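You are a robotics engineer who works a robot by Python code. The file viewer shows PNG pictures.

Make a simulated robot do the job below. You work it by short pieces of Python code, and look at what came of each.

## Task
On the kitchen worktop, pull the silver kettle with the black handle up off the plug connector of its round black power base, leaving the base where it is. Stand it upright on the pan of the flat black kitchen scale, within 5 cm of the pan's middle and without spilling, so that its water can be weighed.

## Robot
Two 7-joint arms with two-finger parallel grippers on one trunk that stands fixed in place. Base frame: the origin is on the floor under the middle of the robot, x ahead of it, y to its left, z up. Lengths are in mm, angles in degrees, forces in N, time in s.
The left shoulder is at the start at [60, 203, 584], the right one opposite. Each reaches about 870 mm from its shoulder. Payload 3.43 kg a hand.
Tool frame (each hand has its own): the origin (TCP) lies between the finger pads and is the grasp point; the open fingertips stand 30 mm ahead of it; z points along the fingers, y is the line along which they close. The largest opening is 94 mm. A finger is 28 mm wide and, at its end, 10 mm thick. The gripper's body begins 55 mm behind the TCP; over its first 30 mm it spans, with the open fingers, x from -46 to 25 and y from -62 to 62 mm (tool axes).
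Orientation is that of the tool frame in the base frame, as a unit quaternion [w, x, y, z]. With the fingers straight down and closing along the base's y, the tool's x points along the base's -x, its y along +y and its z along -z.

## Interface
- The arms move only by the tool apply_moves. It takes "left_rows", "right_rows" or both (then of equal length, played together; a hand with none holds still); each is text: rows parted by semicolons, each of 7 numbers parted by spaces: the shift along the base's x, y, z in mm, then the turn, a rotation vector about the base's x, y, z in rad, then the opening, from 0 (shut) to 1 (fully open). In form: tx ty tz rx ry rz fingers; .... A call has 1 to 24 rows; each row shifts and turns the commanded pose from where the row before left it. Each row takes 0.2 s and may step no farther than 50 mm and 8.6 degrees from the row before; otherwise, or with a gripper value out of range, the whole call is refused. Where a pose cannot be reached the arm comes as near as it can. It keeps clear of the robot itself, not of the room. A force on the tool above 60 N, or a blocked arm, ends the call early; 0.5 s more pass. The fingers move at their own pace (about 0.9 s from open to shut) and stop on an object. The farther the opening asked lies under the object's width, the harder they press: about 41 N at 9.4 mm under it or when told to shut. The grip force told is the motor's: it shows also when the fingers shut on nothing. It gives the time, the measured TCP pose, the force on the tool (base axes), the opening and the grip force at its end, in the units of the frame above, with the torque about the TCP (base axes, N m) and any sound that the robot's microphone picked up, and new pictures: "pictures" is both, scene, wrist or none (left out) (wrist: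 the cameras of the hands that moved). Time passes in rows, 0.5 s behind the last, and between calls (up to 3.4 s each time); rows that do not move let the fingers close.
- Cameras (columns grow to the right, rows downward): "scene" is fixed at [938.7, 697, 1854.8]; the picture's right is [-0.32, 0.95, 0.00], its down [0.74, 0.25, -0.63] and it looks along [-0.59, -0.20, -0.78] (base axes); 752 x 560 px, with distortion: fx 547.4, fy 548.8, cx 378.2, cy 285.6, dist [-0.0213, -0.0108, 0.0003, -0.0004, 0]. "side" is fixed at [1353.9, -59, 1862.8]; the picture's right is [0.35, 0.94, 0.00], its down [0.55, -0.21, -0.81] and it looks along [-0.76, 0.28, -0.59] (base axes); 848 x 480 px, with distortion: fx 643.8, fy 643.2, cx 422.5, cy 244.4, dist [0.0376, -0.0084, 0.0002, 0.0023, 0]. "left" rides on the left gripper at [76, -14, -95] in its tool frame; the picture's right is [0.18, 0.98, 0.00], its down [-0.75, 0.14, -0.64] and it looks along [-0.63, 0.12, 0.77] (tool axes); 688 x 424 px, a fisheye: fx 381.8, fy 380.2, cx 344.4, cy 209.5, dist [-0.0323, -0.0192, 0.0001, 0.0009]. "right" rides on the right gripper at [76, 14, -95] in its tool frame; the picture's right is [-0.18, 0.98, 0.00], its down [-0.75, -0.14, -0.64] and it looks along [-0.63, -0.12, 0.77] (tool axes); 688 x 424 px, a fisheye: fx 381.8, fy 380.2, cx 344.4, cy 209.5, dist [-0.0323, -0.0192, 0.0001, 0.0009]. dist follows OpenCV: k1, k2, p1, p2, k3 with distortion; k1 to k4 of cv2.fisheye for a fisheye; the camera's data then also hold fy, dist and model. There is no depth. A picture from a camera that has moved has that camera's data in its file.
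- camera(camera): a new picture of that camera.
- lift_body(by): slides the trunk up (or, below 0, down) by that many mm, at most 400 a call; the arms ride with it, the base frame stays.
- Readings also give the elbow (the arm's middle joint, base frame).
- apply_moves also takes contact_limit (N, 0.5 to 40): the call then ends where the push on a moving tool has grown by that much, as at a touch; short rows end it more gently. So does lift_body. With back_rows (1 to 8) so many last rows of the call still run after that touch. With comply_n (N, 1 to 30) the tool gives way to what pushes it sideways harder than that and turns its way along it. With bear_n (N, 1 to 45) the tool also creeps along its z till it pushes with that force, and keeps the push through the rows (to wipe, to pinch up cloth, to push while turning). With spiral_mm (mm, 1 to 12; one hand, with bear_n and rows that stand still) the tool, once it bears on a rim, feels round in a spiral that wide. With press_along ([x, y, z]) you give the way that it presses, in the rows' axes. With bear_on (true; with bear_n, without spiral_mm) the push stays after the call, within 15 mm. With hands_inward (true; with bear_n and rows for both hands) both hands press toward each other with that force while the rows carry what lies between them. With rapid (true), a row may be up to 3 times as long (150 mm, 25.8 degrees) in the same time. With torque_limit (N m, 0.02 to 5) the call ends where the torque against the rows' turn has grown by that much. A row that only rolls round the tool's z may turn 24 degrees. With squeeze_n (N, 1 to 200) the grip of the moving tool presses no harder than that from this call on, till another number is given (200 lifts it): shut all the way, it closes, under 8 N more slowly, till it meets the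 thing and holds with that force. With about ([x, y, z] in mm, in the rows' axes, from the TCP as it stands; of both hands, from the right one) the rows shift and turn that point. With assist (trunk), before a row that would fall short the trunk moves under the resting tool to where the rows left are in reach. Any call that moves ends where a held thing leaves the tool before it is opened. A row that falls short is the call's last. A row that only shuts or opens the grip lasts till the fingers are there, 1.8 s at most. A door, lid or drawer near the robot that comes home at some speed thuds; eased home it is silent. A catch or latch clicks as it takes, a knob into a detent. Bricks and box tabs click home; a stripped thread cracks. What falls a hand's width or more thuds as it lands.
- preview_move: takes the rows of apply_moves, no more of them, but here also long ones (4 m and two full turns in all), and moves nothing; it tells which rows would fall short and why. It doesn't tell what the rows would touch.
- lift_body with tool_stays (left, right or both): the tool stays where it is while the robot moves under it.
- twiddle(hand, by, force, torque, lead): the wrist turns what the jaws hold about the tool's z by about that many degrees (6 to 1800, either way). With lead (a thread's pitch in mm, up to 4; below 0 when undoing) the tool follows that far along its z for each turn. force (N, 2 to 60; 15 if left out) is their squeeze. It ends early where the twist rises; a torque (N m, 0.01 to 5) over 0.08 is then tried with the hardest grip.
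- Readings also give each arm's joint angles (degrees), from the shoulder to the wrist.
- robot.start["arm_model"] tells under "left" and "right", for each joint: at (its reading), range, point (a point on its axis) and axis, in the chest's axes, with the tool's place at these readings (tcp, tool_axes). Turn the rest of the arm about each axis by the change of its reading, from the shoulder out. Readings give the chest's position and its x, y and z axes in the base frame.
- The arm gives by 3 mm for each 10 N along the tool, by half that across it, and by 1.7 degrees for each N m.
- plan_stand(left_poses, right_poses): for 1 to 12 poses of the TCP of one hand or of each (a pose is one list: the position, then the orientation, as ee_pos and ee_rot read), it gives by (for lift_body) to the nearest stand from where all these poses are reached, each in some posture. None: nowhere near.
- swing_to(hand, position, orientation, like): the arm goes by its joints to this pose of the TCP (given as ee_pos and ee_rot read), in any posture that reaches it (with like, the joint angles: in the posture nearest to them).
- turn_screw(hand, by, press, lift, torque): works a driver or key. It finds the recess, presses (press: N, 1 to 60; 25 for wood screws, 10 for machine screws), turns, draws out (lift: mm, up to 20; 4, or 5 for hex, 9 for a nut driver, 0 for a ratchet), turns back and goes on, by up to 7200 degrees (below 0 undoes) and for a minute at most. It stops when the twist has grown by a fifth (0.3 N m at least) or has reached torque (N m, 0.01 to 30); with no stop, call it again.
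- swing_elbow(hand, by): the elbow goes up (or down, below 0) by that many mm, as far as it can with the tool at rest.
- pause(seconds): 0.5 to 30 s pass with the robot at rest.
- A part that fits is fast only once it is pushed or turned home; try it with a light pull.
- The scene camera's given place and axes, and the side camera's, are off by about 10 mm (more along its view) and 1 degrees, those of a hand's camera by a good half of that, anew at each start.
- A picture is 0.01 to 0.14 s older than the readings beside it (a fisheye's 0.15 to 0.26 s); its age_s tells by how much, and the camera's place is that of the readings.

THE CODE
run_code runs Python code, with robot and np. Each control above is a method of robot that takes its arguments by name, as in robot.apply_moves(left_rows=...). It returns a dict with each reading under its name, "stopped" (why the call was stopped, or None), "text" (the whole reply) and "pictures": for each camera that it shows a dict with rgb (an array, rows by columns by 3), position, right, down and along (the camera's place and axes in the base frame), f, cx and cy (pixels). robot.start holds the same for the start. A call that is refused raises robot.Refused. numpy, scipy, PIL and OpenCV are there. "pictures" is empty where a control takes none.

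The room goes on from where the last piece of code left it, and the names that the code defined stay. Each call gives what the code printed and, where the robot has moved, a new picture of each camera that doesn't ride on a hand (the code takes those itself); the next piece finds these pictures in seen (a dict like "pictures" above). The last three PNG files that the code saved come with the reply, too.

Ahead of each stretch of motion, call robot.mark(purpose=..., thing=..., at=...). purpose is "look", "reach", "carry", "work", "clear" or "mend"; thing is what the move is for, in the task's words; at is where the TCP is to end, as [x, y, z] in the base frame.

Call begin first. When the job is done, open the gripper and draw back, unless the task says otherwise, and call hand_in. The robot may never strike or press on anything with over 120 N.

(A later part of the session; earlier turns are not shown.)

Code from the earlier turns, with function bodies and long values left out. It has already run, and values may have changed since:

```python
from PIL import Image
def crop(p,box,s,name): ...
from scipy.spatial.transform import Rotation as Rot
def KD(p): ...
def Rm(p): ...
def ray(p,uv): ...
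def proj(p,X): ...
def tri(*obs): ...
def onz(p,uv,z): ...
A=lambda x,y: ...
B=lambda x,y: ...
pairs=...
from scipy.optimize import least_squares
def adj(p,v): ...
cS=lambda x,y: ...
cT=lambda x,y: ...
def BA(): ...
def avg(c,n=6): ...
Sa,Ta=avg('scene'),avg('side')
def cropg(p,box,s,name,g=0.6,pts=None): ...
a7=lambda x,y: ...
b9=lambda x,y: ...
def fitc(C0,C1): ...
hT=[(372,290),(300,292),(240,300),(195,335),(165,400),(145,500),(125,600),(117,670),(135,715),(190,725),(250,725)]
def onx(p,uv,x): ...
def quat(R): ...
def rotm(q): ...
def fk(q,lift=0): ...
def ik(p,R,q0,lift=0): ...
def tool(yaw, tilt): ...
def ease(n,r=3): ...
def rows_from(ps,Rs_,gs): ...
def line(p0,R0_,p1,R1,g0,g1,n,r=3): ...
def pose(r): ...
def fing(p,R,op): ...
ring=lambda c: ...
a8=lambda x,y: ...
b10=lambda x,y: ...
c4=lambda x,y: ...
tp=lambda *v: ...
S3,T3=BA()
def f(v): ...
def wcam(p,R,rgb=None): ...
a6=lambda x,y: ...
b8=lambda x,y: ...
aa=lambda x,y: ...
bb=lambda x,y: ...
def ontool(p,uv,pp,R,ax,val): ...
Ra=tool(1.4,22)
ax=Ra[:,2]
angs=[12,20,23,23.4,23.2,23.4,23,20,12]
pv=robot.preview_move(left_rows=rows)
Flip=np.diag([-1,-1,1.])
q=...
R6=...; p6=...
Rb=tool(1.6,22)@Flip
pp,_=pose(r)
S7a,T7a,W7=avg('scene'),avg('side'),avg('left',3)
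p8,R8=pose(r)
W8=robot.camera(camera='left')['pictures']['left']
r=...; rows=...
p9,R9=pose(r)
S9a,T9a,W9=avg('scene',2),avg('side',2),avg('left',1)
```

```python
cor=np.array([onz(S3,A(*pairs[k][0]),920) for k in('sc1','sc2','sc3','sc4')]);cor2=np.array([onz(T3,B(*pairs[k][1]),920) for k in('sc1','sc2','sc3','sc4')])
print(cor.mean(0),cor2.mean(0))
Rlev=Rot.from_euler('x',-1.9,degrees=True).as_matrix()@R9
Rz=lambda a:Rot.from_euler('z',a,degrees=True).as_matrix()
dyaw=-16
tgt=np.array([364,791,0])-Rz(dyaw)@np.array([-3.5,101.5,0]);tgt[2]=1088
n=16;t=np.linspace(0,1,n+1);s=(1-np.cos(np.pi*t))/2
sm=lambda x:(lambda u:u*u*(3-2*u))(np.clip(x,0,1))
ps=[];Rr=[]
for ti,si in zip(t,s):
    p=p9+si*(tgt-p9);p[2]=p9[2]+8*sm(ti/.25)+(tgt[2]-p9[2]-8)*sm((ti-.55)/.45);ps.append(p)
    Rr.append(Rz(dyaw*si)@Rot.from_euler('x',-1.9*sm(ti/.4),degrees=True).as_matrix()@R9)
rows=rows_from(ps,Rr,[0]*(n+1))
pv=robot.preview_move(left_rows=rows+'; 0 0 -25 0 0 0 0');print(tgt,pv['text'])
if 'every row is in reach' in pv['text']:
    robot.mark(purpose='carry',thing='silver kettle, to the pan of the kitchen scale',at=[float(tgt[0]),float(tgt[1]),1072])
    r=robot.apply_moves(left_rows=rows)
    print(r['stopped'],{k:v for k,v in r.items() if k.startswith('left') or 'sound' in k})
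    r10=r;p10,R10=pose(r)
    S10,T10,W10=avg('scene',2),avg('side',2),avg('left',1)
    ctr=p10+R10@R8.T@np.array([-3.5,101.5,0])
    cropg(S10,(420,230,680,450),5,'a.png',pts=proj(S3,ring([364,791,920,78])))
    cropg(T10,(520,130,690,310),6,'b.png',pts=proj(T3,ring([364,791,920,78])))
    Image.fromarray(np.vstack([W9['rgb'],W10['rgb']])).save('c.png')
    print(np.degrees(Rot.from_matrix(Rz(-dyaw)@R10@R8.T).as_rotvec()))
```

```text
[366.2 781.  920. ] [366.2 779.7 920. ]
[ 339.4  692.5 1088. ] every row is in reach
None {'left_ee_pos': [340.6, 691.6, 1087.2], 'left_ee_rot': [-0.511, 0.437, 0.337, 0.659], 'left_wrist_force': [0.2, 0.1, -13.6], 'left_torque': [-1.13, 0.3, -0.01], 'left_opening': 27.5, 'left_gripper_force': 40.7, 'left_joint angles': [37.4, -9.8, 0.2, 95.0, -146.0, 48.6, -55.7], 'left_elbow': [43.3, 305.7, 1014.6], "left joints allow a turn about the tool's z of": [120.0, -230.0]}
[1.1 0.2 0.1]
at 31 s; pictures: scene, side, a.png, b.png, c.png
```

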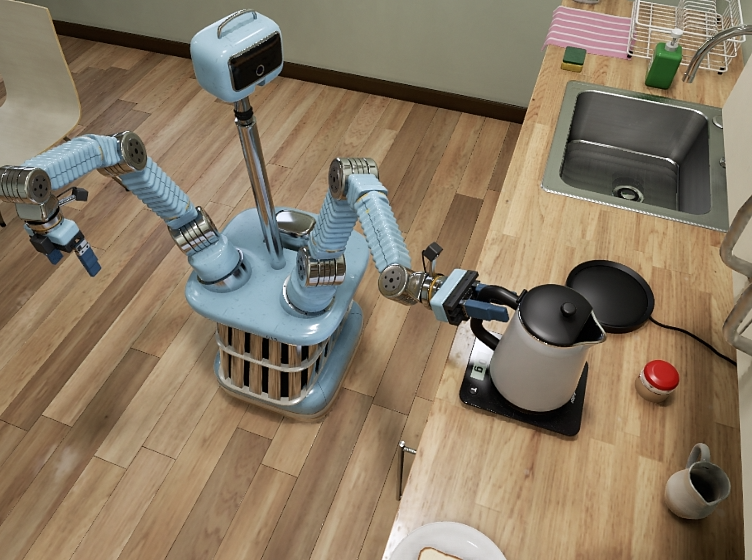

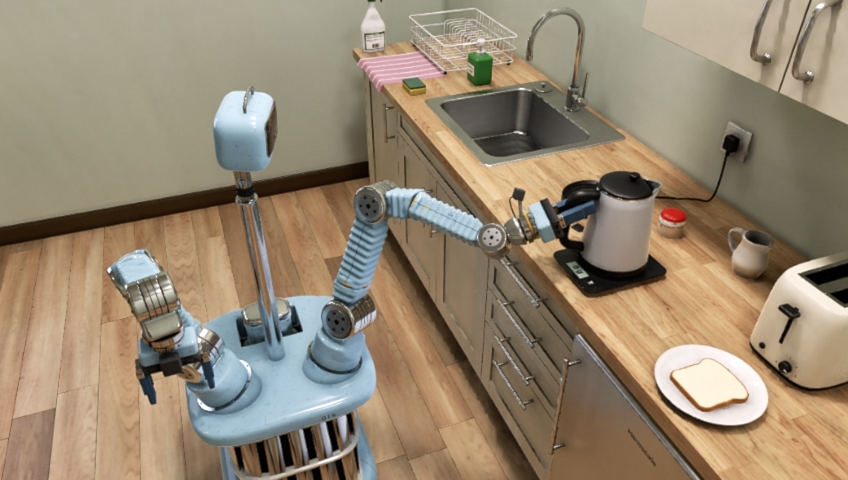

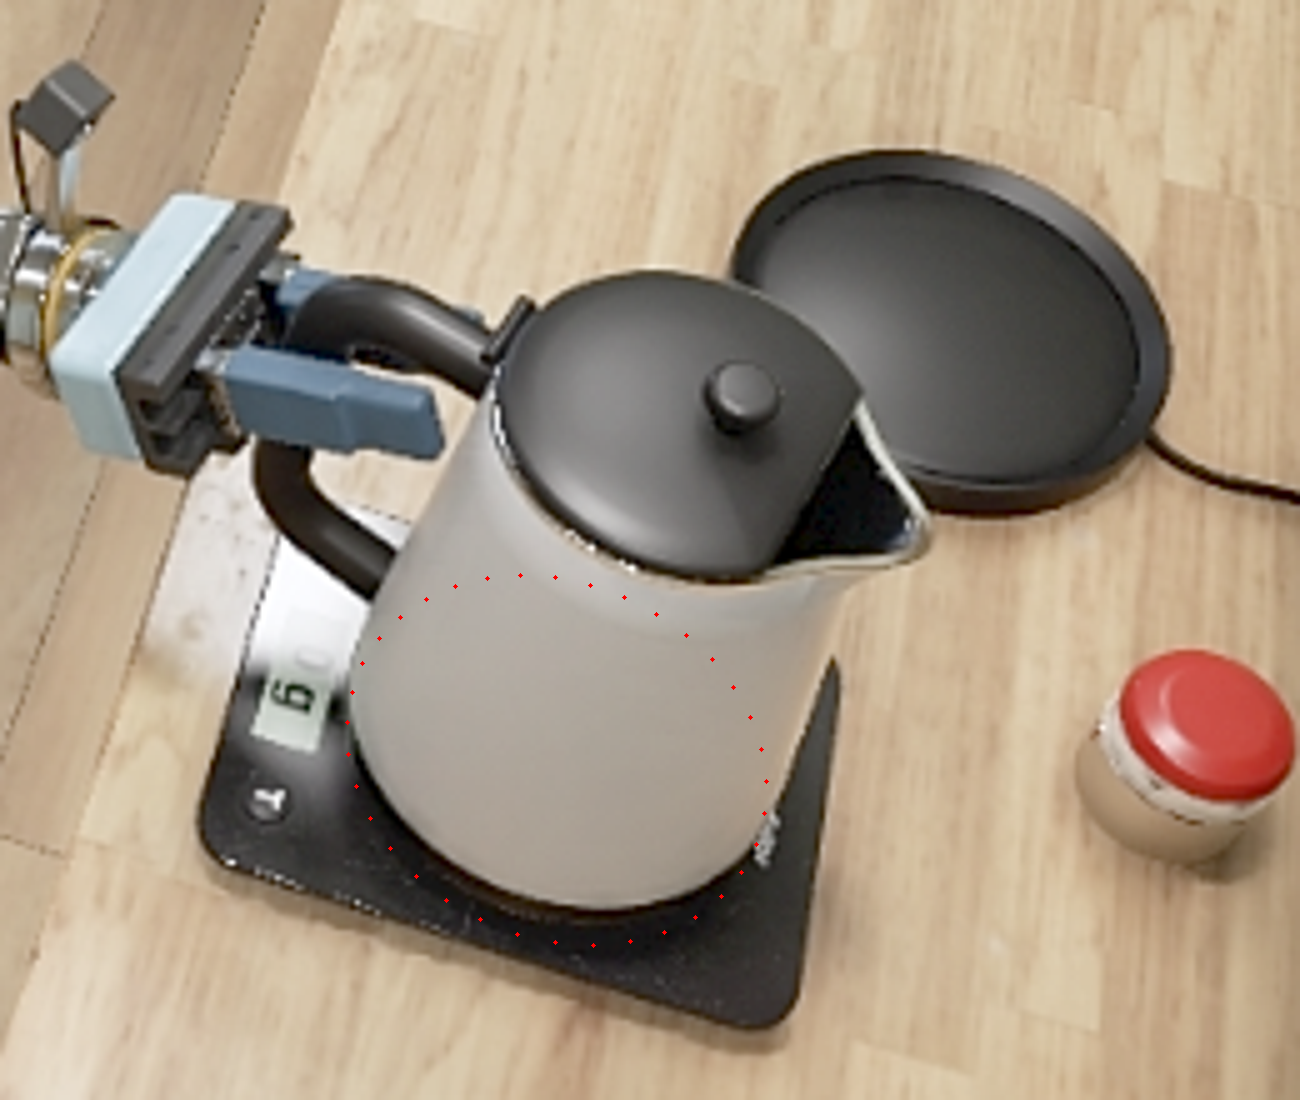

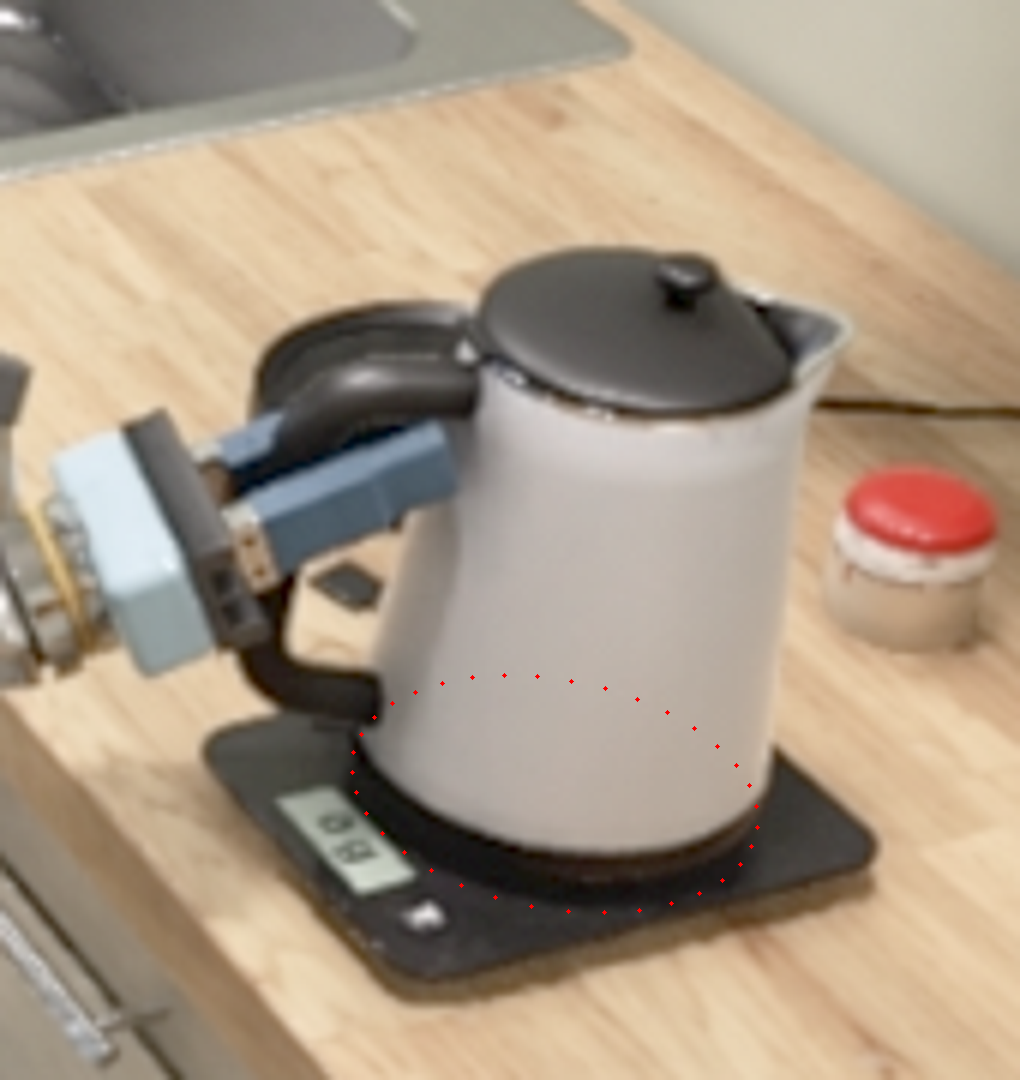

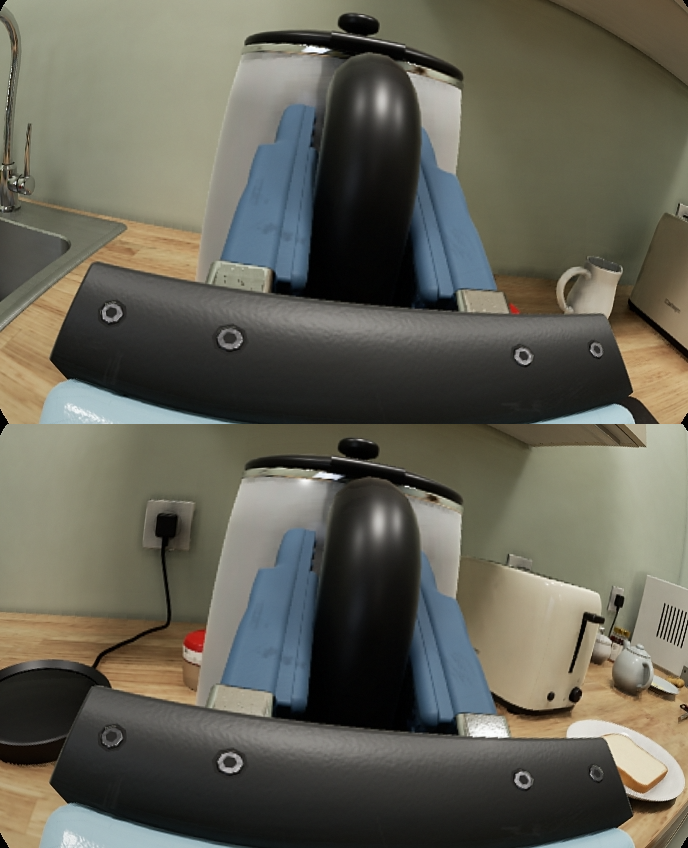

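```python
rows='; '.join(['0 0 -4 0 0 0 0']*2+['0 0 -2.5 0 0 0 0']*8)
r=robot.apply_moves(left_rows=rows,contact_limit=10)
print(r['text'])
r11=r;p11,R11=pose(r)
S11,T11=avg('scene',3),avg('side',3)
cropg(S11,(420,230,680,450),5,'a.png')
cropg(T11,(520,130,690,310),6,'b.png')
```

```text
clock: 33.3
left_ee_pos: [339.9, 691.6, 1075.3]
left_ee_rot: [-0.511, 0.434, 0.336, 0.662]
left_wrist_force: [-0.5, -2.2, -2.9]
left_torque: [-1.09, 0.27, 0.01]
left_opening: 27.5
left_gripper_force: 40.7
left_joint angles: [37.4, -9.7, -0.5, 97.0, -147.9, 50.2, -53.0]
left_elbow: [45.0, 308.1, 1016.4]
right_ee_pos: [424.9, -201.9, 960.4]
right_ee_rot: [-0.001, -0.001, 1.0, -0.001]
right_wrist_force: [-0.3, -0.9, 0.3]
right_torque: [0.03, -0.01, -0.01]
right_opening: 94.1
right_gripper_force: 0.2
right_joint angles: [-46.1, 12.6, -29.3, 62.8, -14.0, 111.6, 12.5]
right_elbow: [146.4, -254.0, 1017.8]
left joints allow a turn about the tool's z of: [120.0, -230.0]
trunk travel left (down, up): [-242.0, 8.0]
chest position: [1.5, -0.2, 685.8]
chest axes: [[1.0, 0.0, -0.0017], [0.0, 1.0, -0.0009], [0.0017, 0.0009, 1.0]]
stopped in row 7 (left hand): the force on the tool changed by as much as was asked; the commanded pose now lies on the row's line, as far along as the tool got
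at 33 s; pictures: scene, side, a.png, b.png
```

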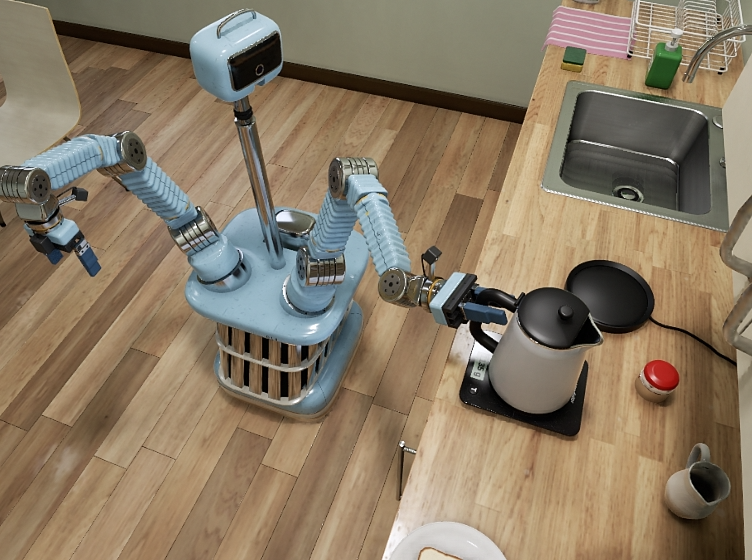

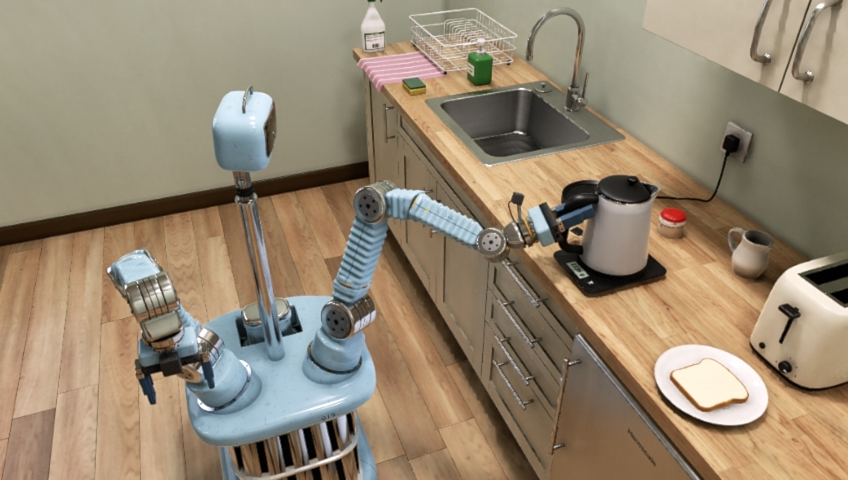

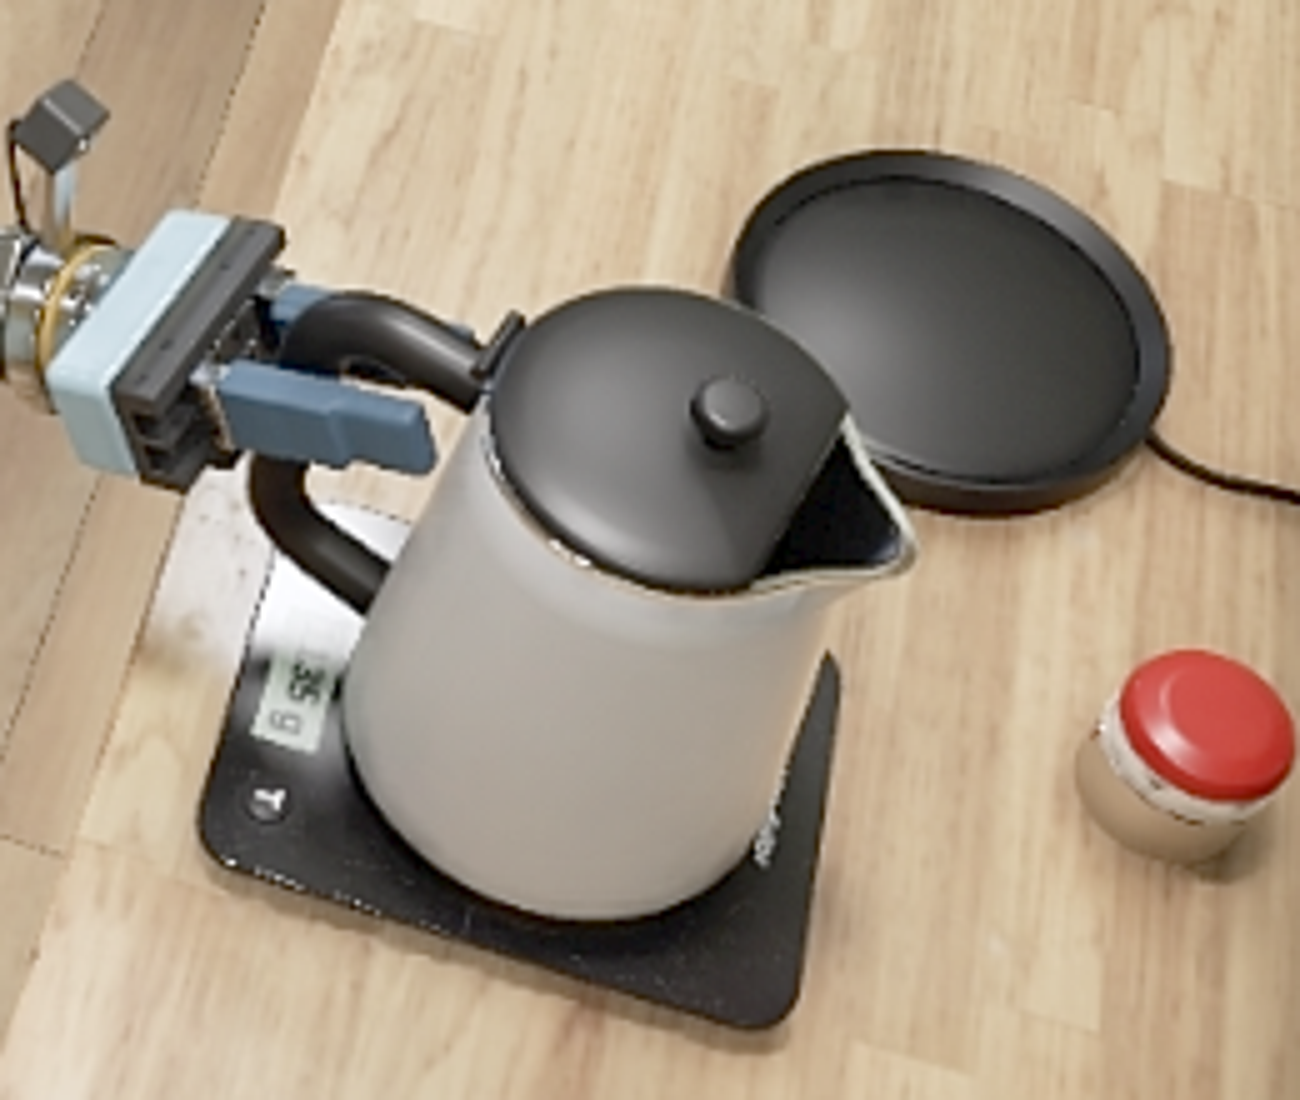

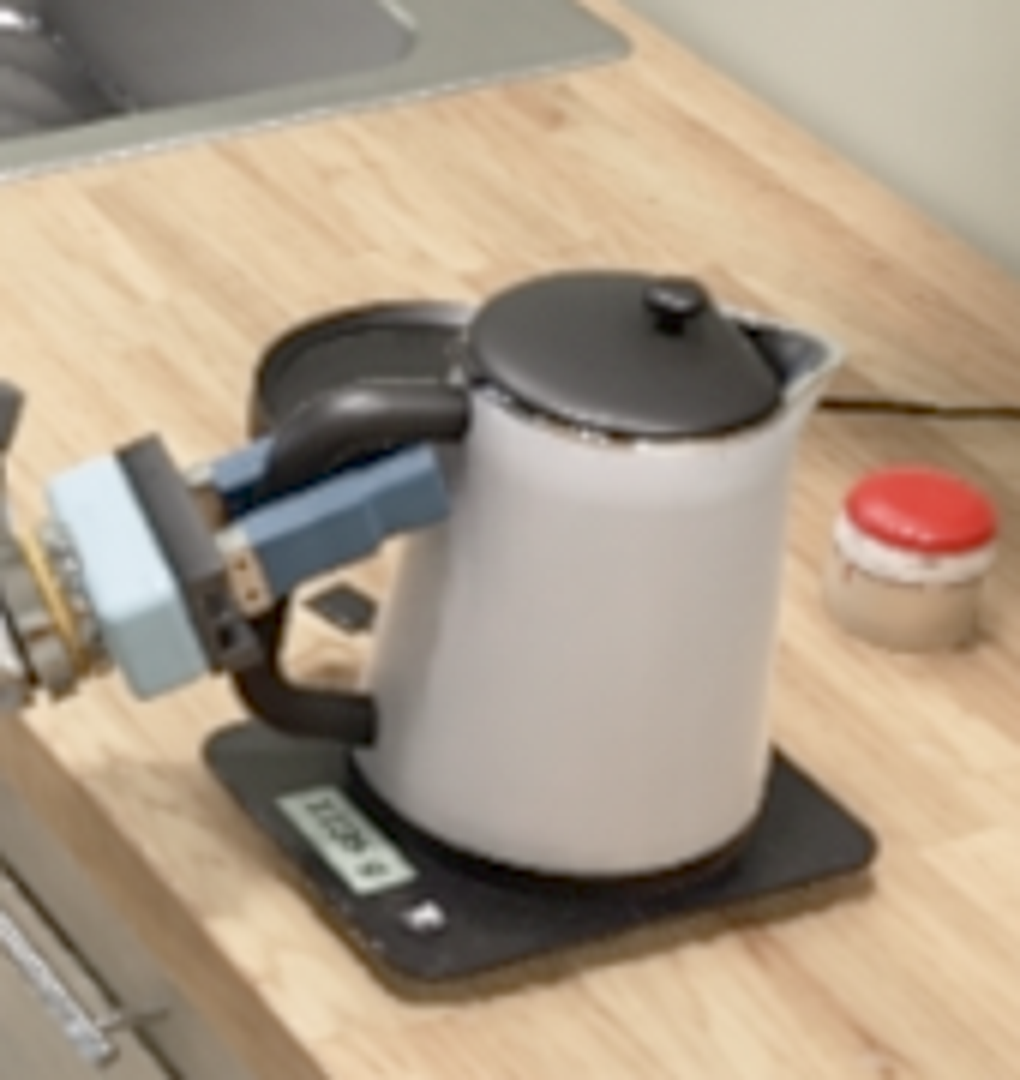

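```python
fw=Rz(-14.4)@np.array([0,1.,0]);sx=Rz(-14.4)@np.array([1.,0,0])
row=lambda d,w,g:' '.join([f'{x:.3f}' for x in d]+[f'{x:.5f}' for x in w]+[f'{g:.3f}'])
rows='; '.join([row(fw*1.0+[0,0,-.1],-sx*np.radians(.5),0)]*2)
r=robot.apply_moves(left_rows=rows);print(r['stopped'],r['left_ee_pos'],r['left_wrist_force'],r['left_torque'])
pp,Rp=pose(r)
if not r['stopped'] and r['left_wrist_force'][2]>-7:
    end=pp-fw*135
    robot.mark(purpose='clear',thing='silver kettle on the kitchen scale',at=[float(x) for x in end])
    r=robot.apply_moves(left_rows='0 0 0 0 0 0 0.55; '+line(pp,Rp,end,Rp,.55,1,8,3));print(r['text'])
S12,T12,W12=avg('scene'),avg('side'),avg('left',3)
cropg(S12,(420,230,680,450),5,'a.png')
cropg(T12,(520,130,690,310),6,'b.png')
cropg(W12,(0,0,688,424),2,'c.png',g=.8)
```

```text
None [340.3, 692.2, 1076.6] [0.3, -3.0, -0.8] [-0.85, 0.42, 0.07]
clock: 37.5
left_ee_pos: [307.0, 562.7, 1072.9]
left_ee_rot: [-0.508, 0.439, 0.342, 0.658]
left_wrist_force: [-0.6, 0.1, 0.1]
left_torque: [-0.02, -0.03, 0.01]
left_opening: 92.1
left_gripper_force: 0.0
left_joint angles: [33.7, -25.2, 10.4, 116.9, -136.6, 61.5, -63.6]
left_elbow: [-31.9, 248.4, 1019.3]
right_ee_pos: [424.8, -202.4, 960.5]
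right_ee_rot: [-0.001, -0.001, 1.0, 0.0]
right_wrist_force: [-0.6, 0.1, 0.6]
right_torque: [-0.03, 0.02, -0.02]
right_opening: 94.1
right_gripper_force: 0.0
right_joint angles: [-46.1, 12.6, -29.3, 62.8, -14.0, 111.6, 12.5]
right_elbow: [146.4, -254.0, 1017.8]
left joints allow a turn about the tool's z of: [180.0, -290.0]
trunk travel left (down, up): [-242.0, 8.0]
chest position: [1.3, -0.5, 685.9]
chest axes: [[1.0, 0.0, -0.0013], [0.0, 1.0, -0.0004], [0.0013, 0.0004, 1.0]]
at 38 s; pictures: scene, side, a.png, b.png, c.png
```

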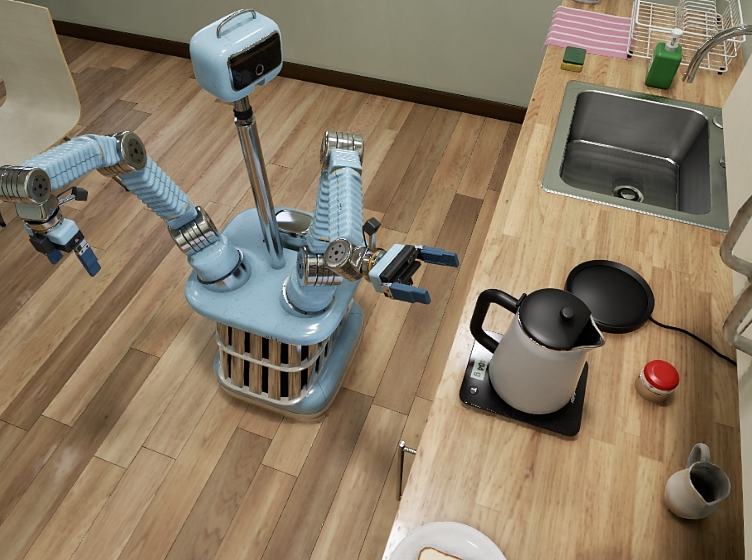

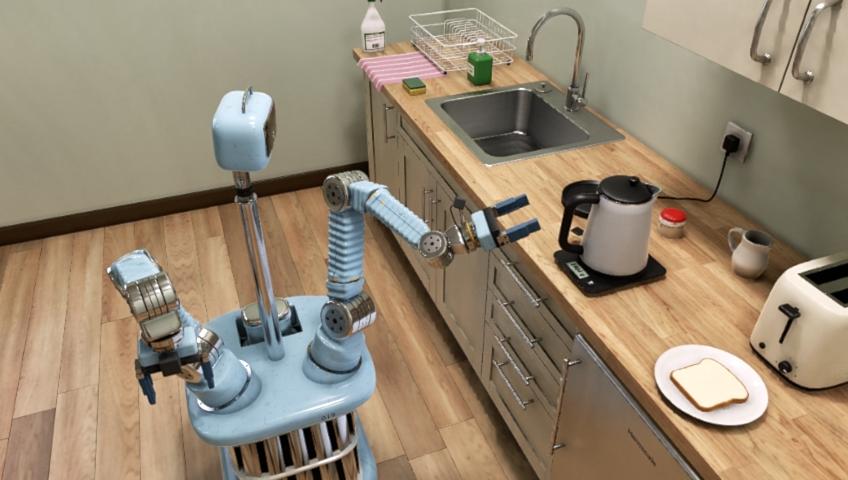

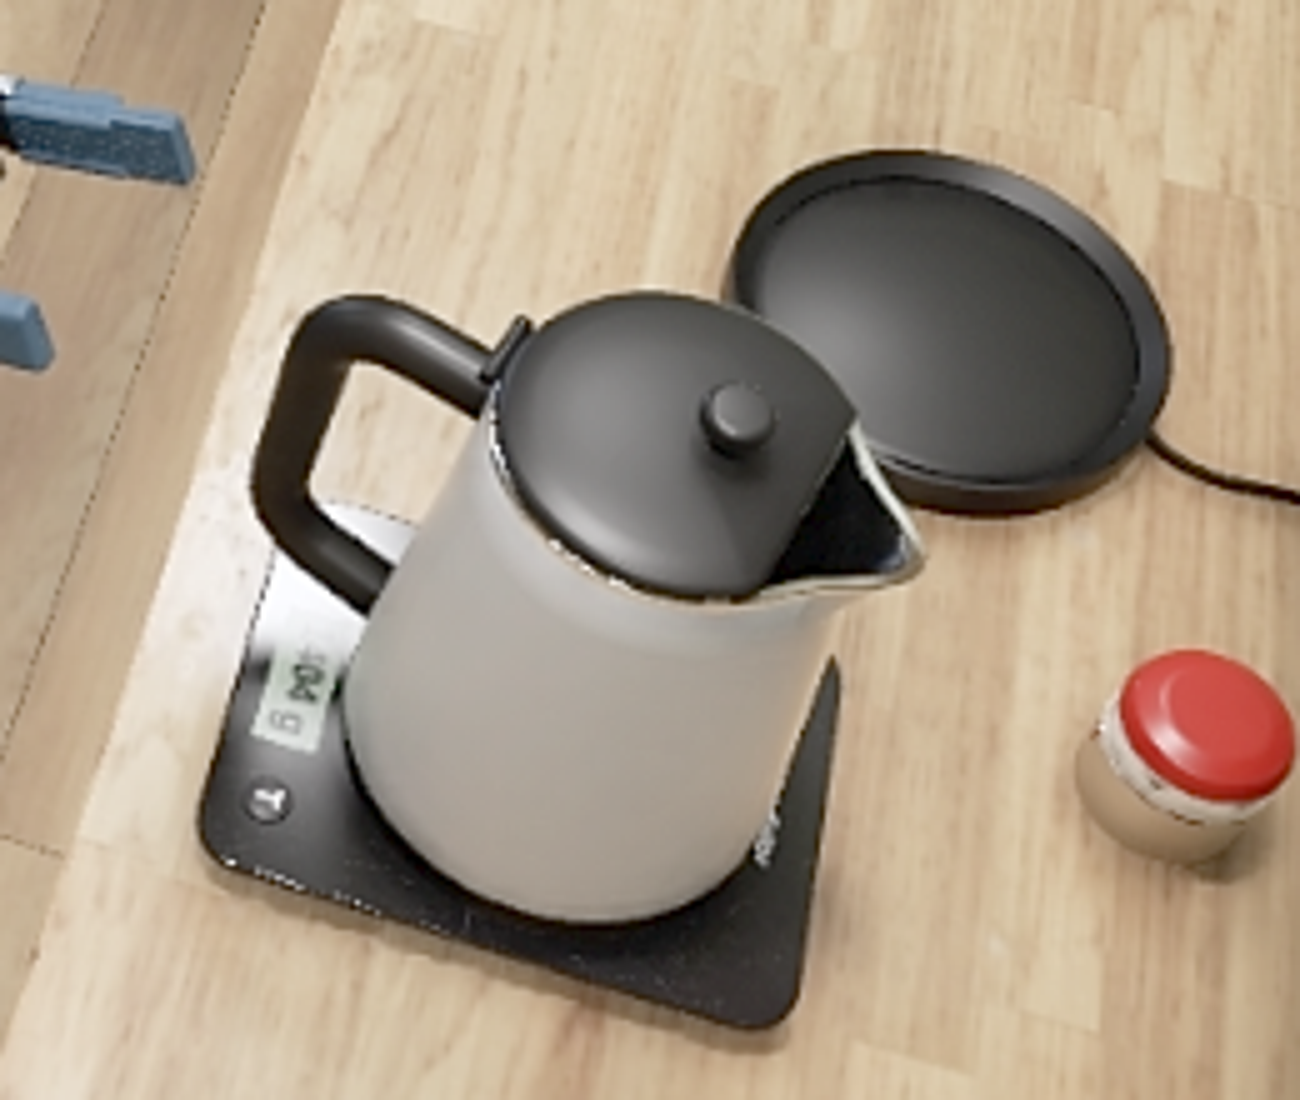

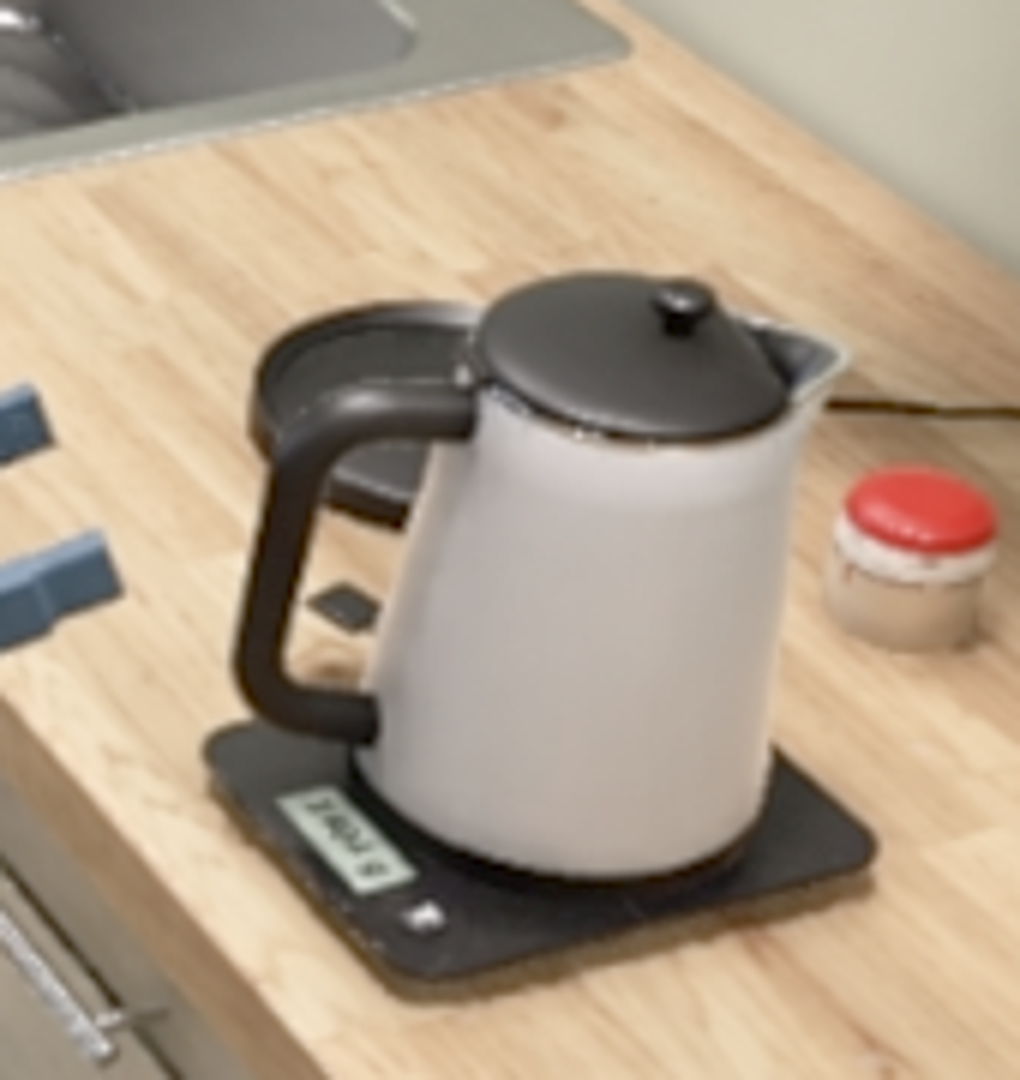

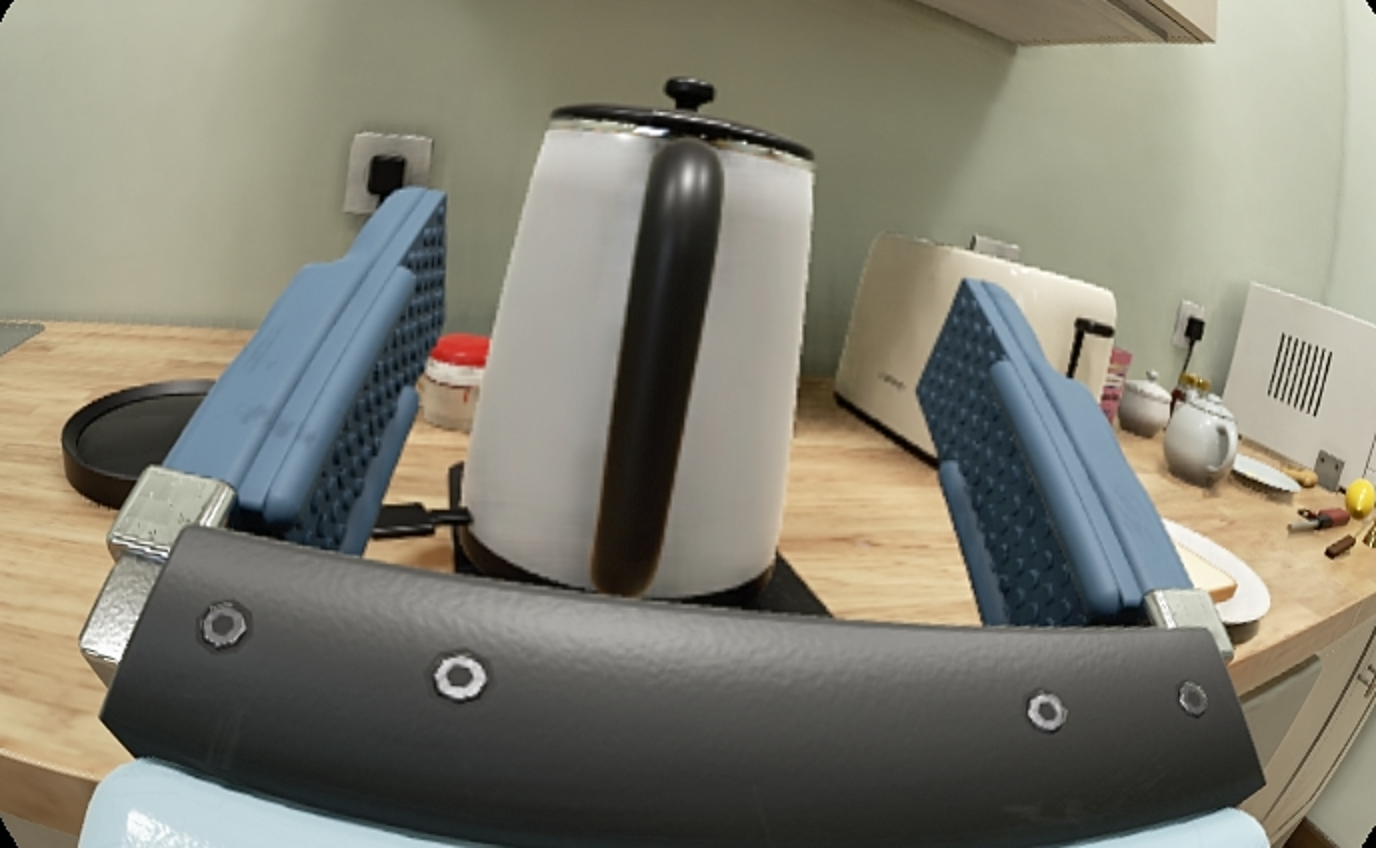

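```python
a5=lambda x,y:(420+(x+.5)/5-.5,230+(y+.5)/5-.5);b6=lambda x,y:(520+(x+.5)/6-.5,130+(y+.5)/6-.5)
ob=[(S3,a5(*q)) for q in [(346,715),(372,795),(430,865),(510,908),(600,922),(690,900),(742,858)]]+[(T3,b6(*q)) for q in [(365,780),(420,830),(510,866),(610,876),(700,860),(755,822)]]
s=least_squares(lambda v:[np.linalg.norm(onz(p,uv,935)[:2]-v)-78 for p,uv in ob],[364,791]);print(s.x,np.abs(s.fun).max(),np.linalg.norm(s.x-cor.mean(0)[:2]))
d=np.clip(128+2*(S12['rgb'].astype(int)-Sa['rgb']),0,255).astype(np.uint8);Image.fromarray(d).save('a.png')
```

```text
[362.4 789.8] 2.416586177162827 9.61409857056194
at 38 s; pictures: a.png
```

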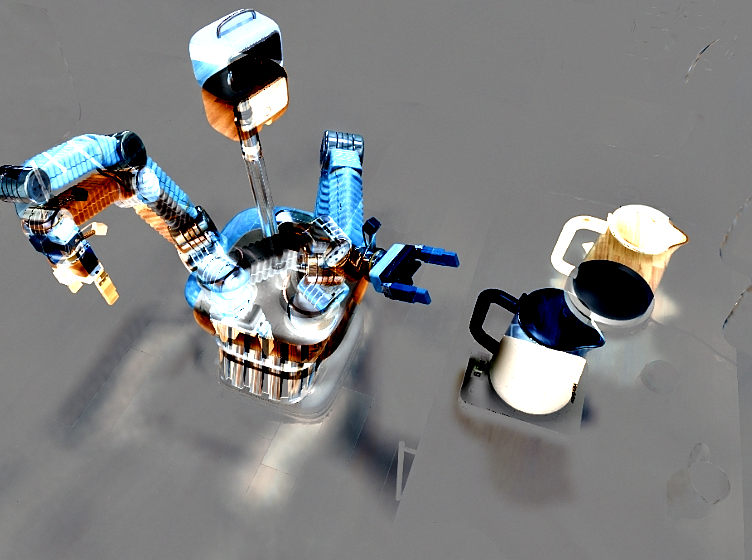

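Request:
hand_in()

```text
Handed in.
```

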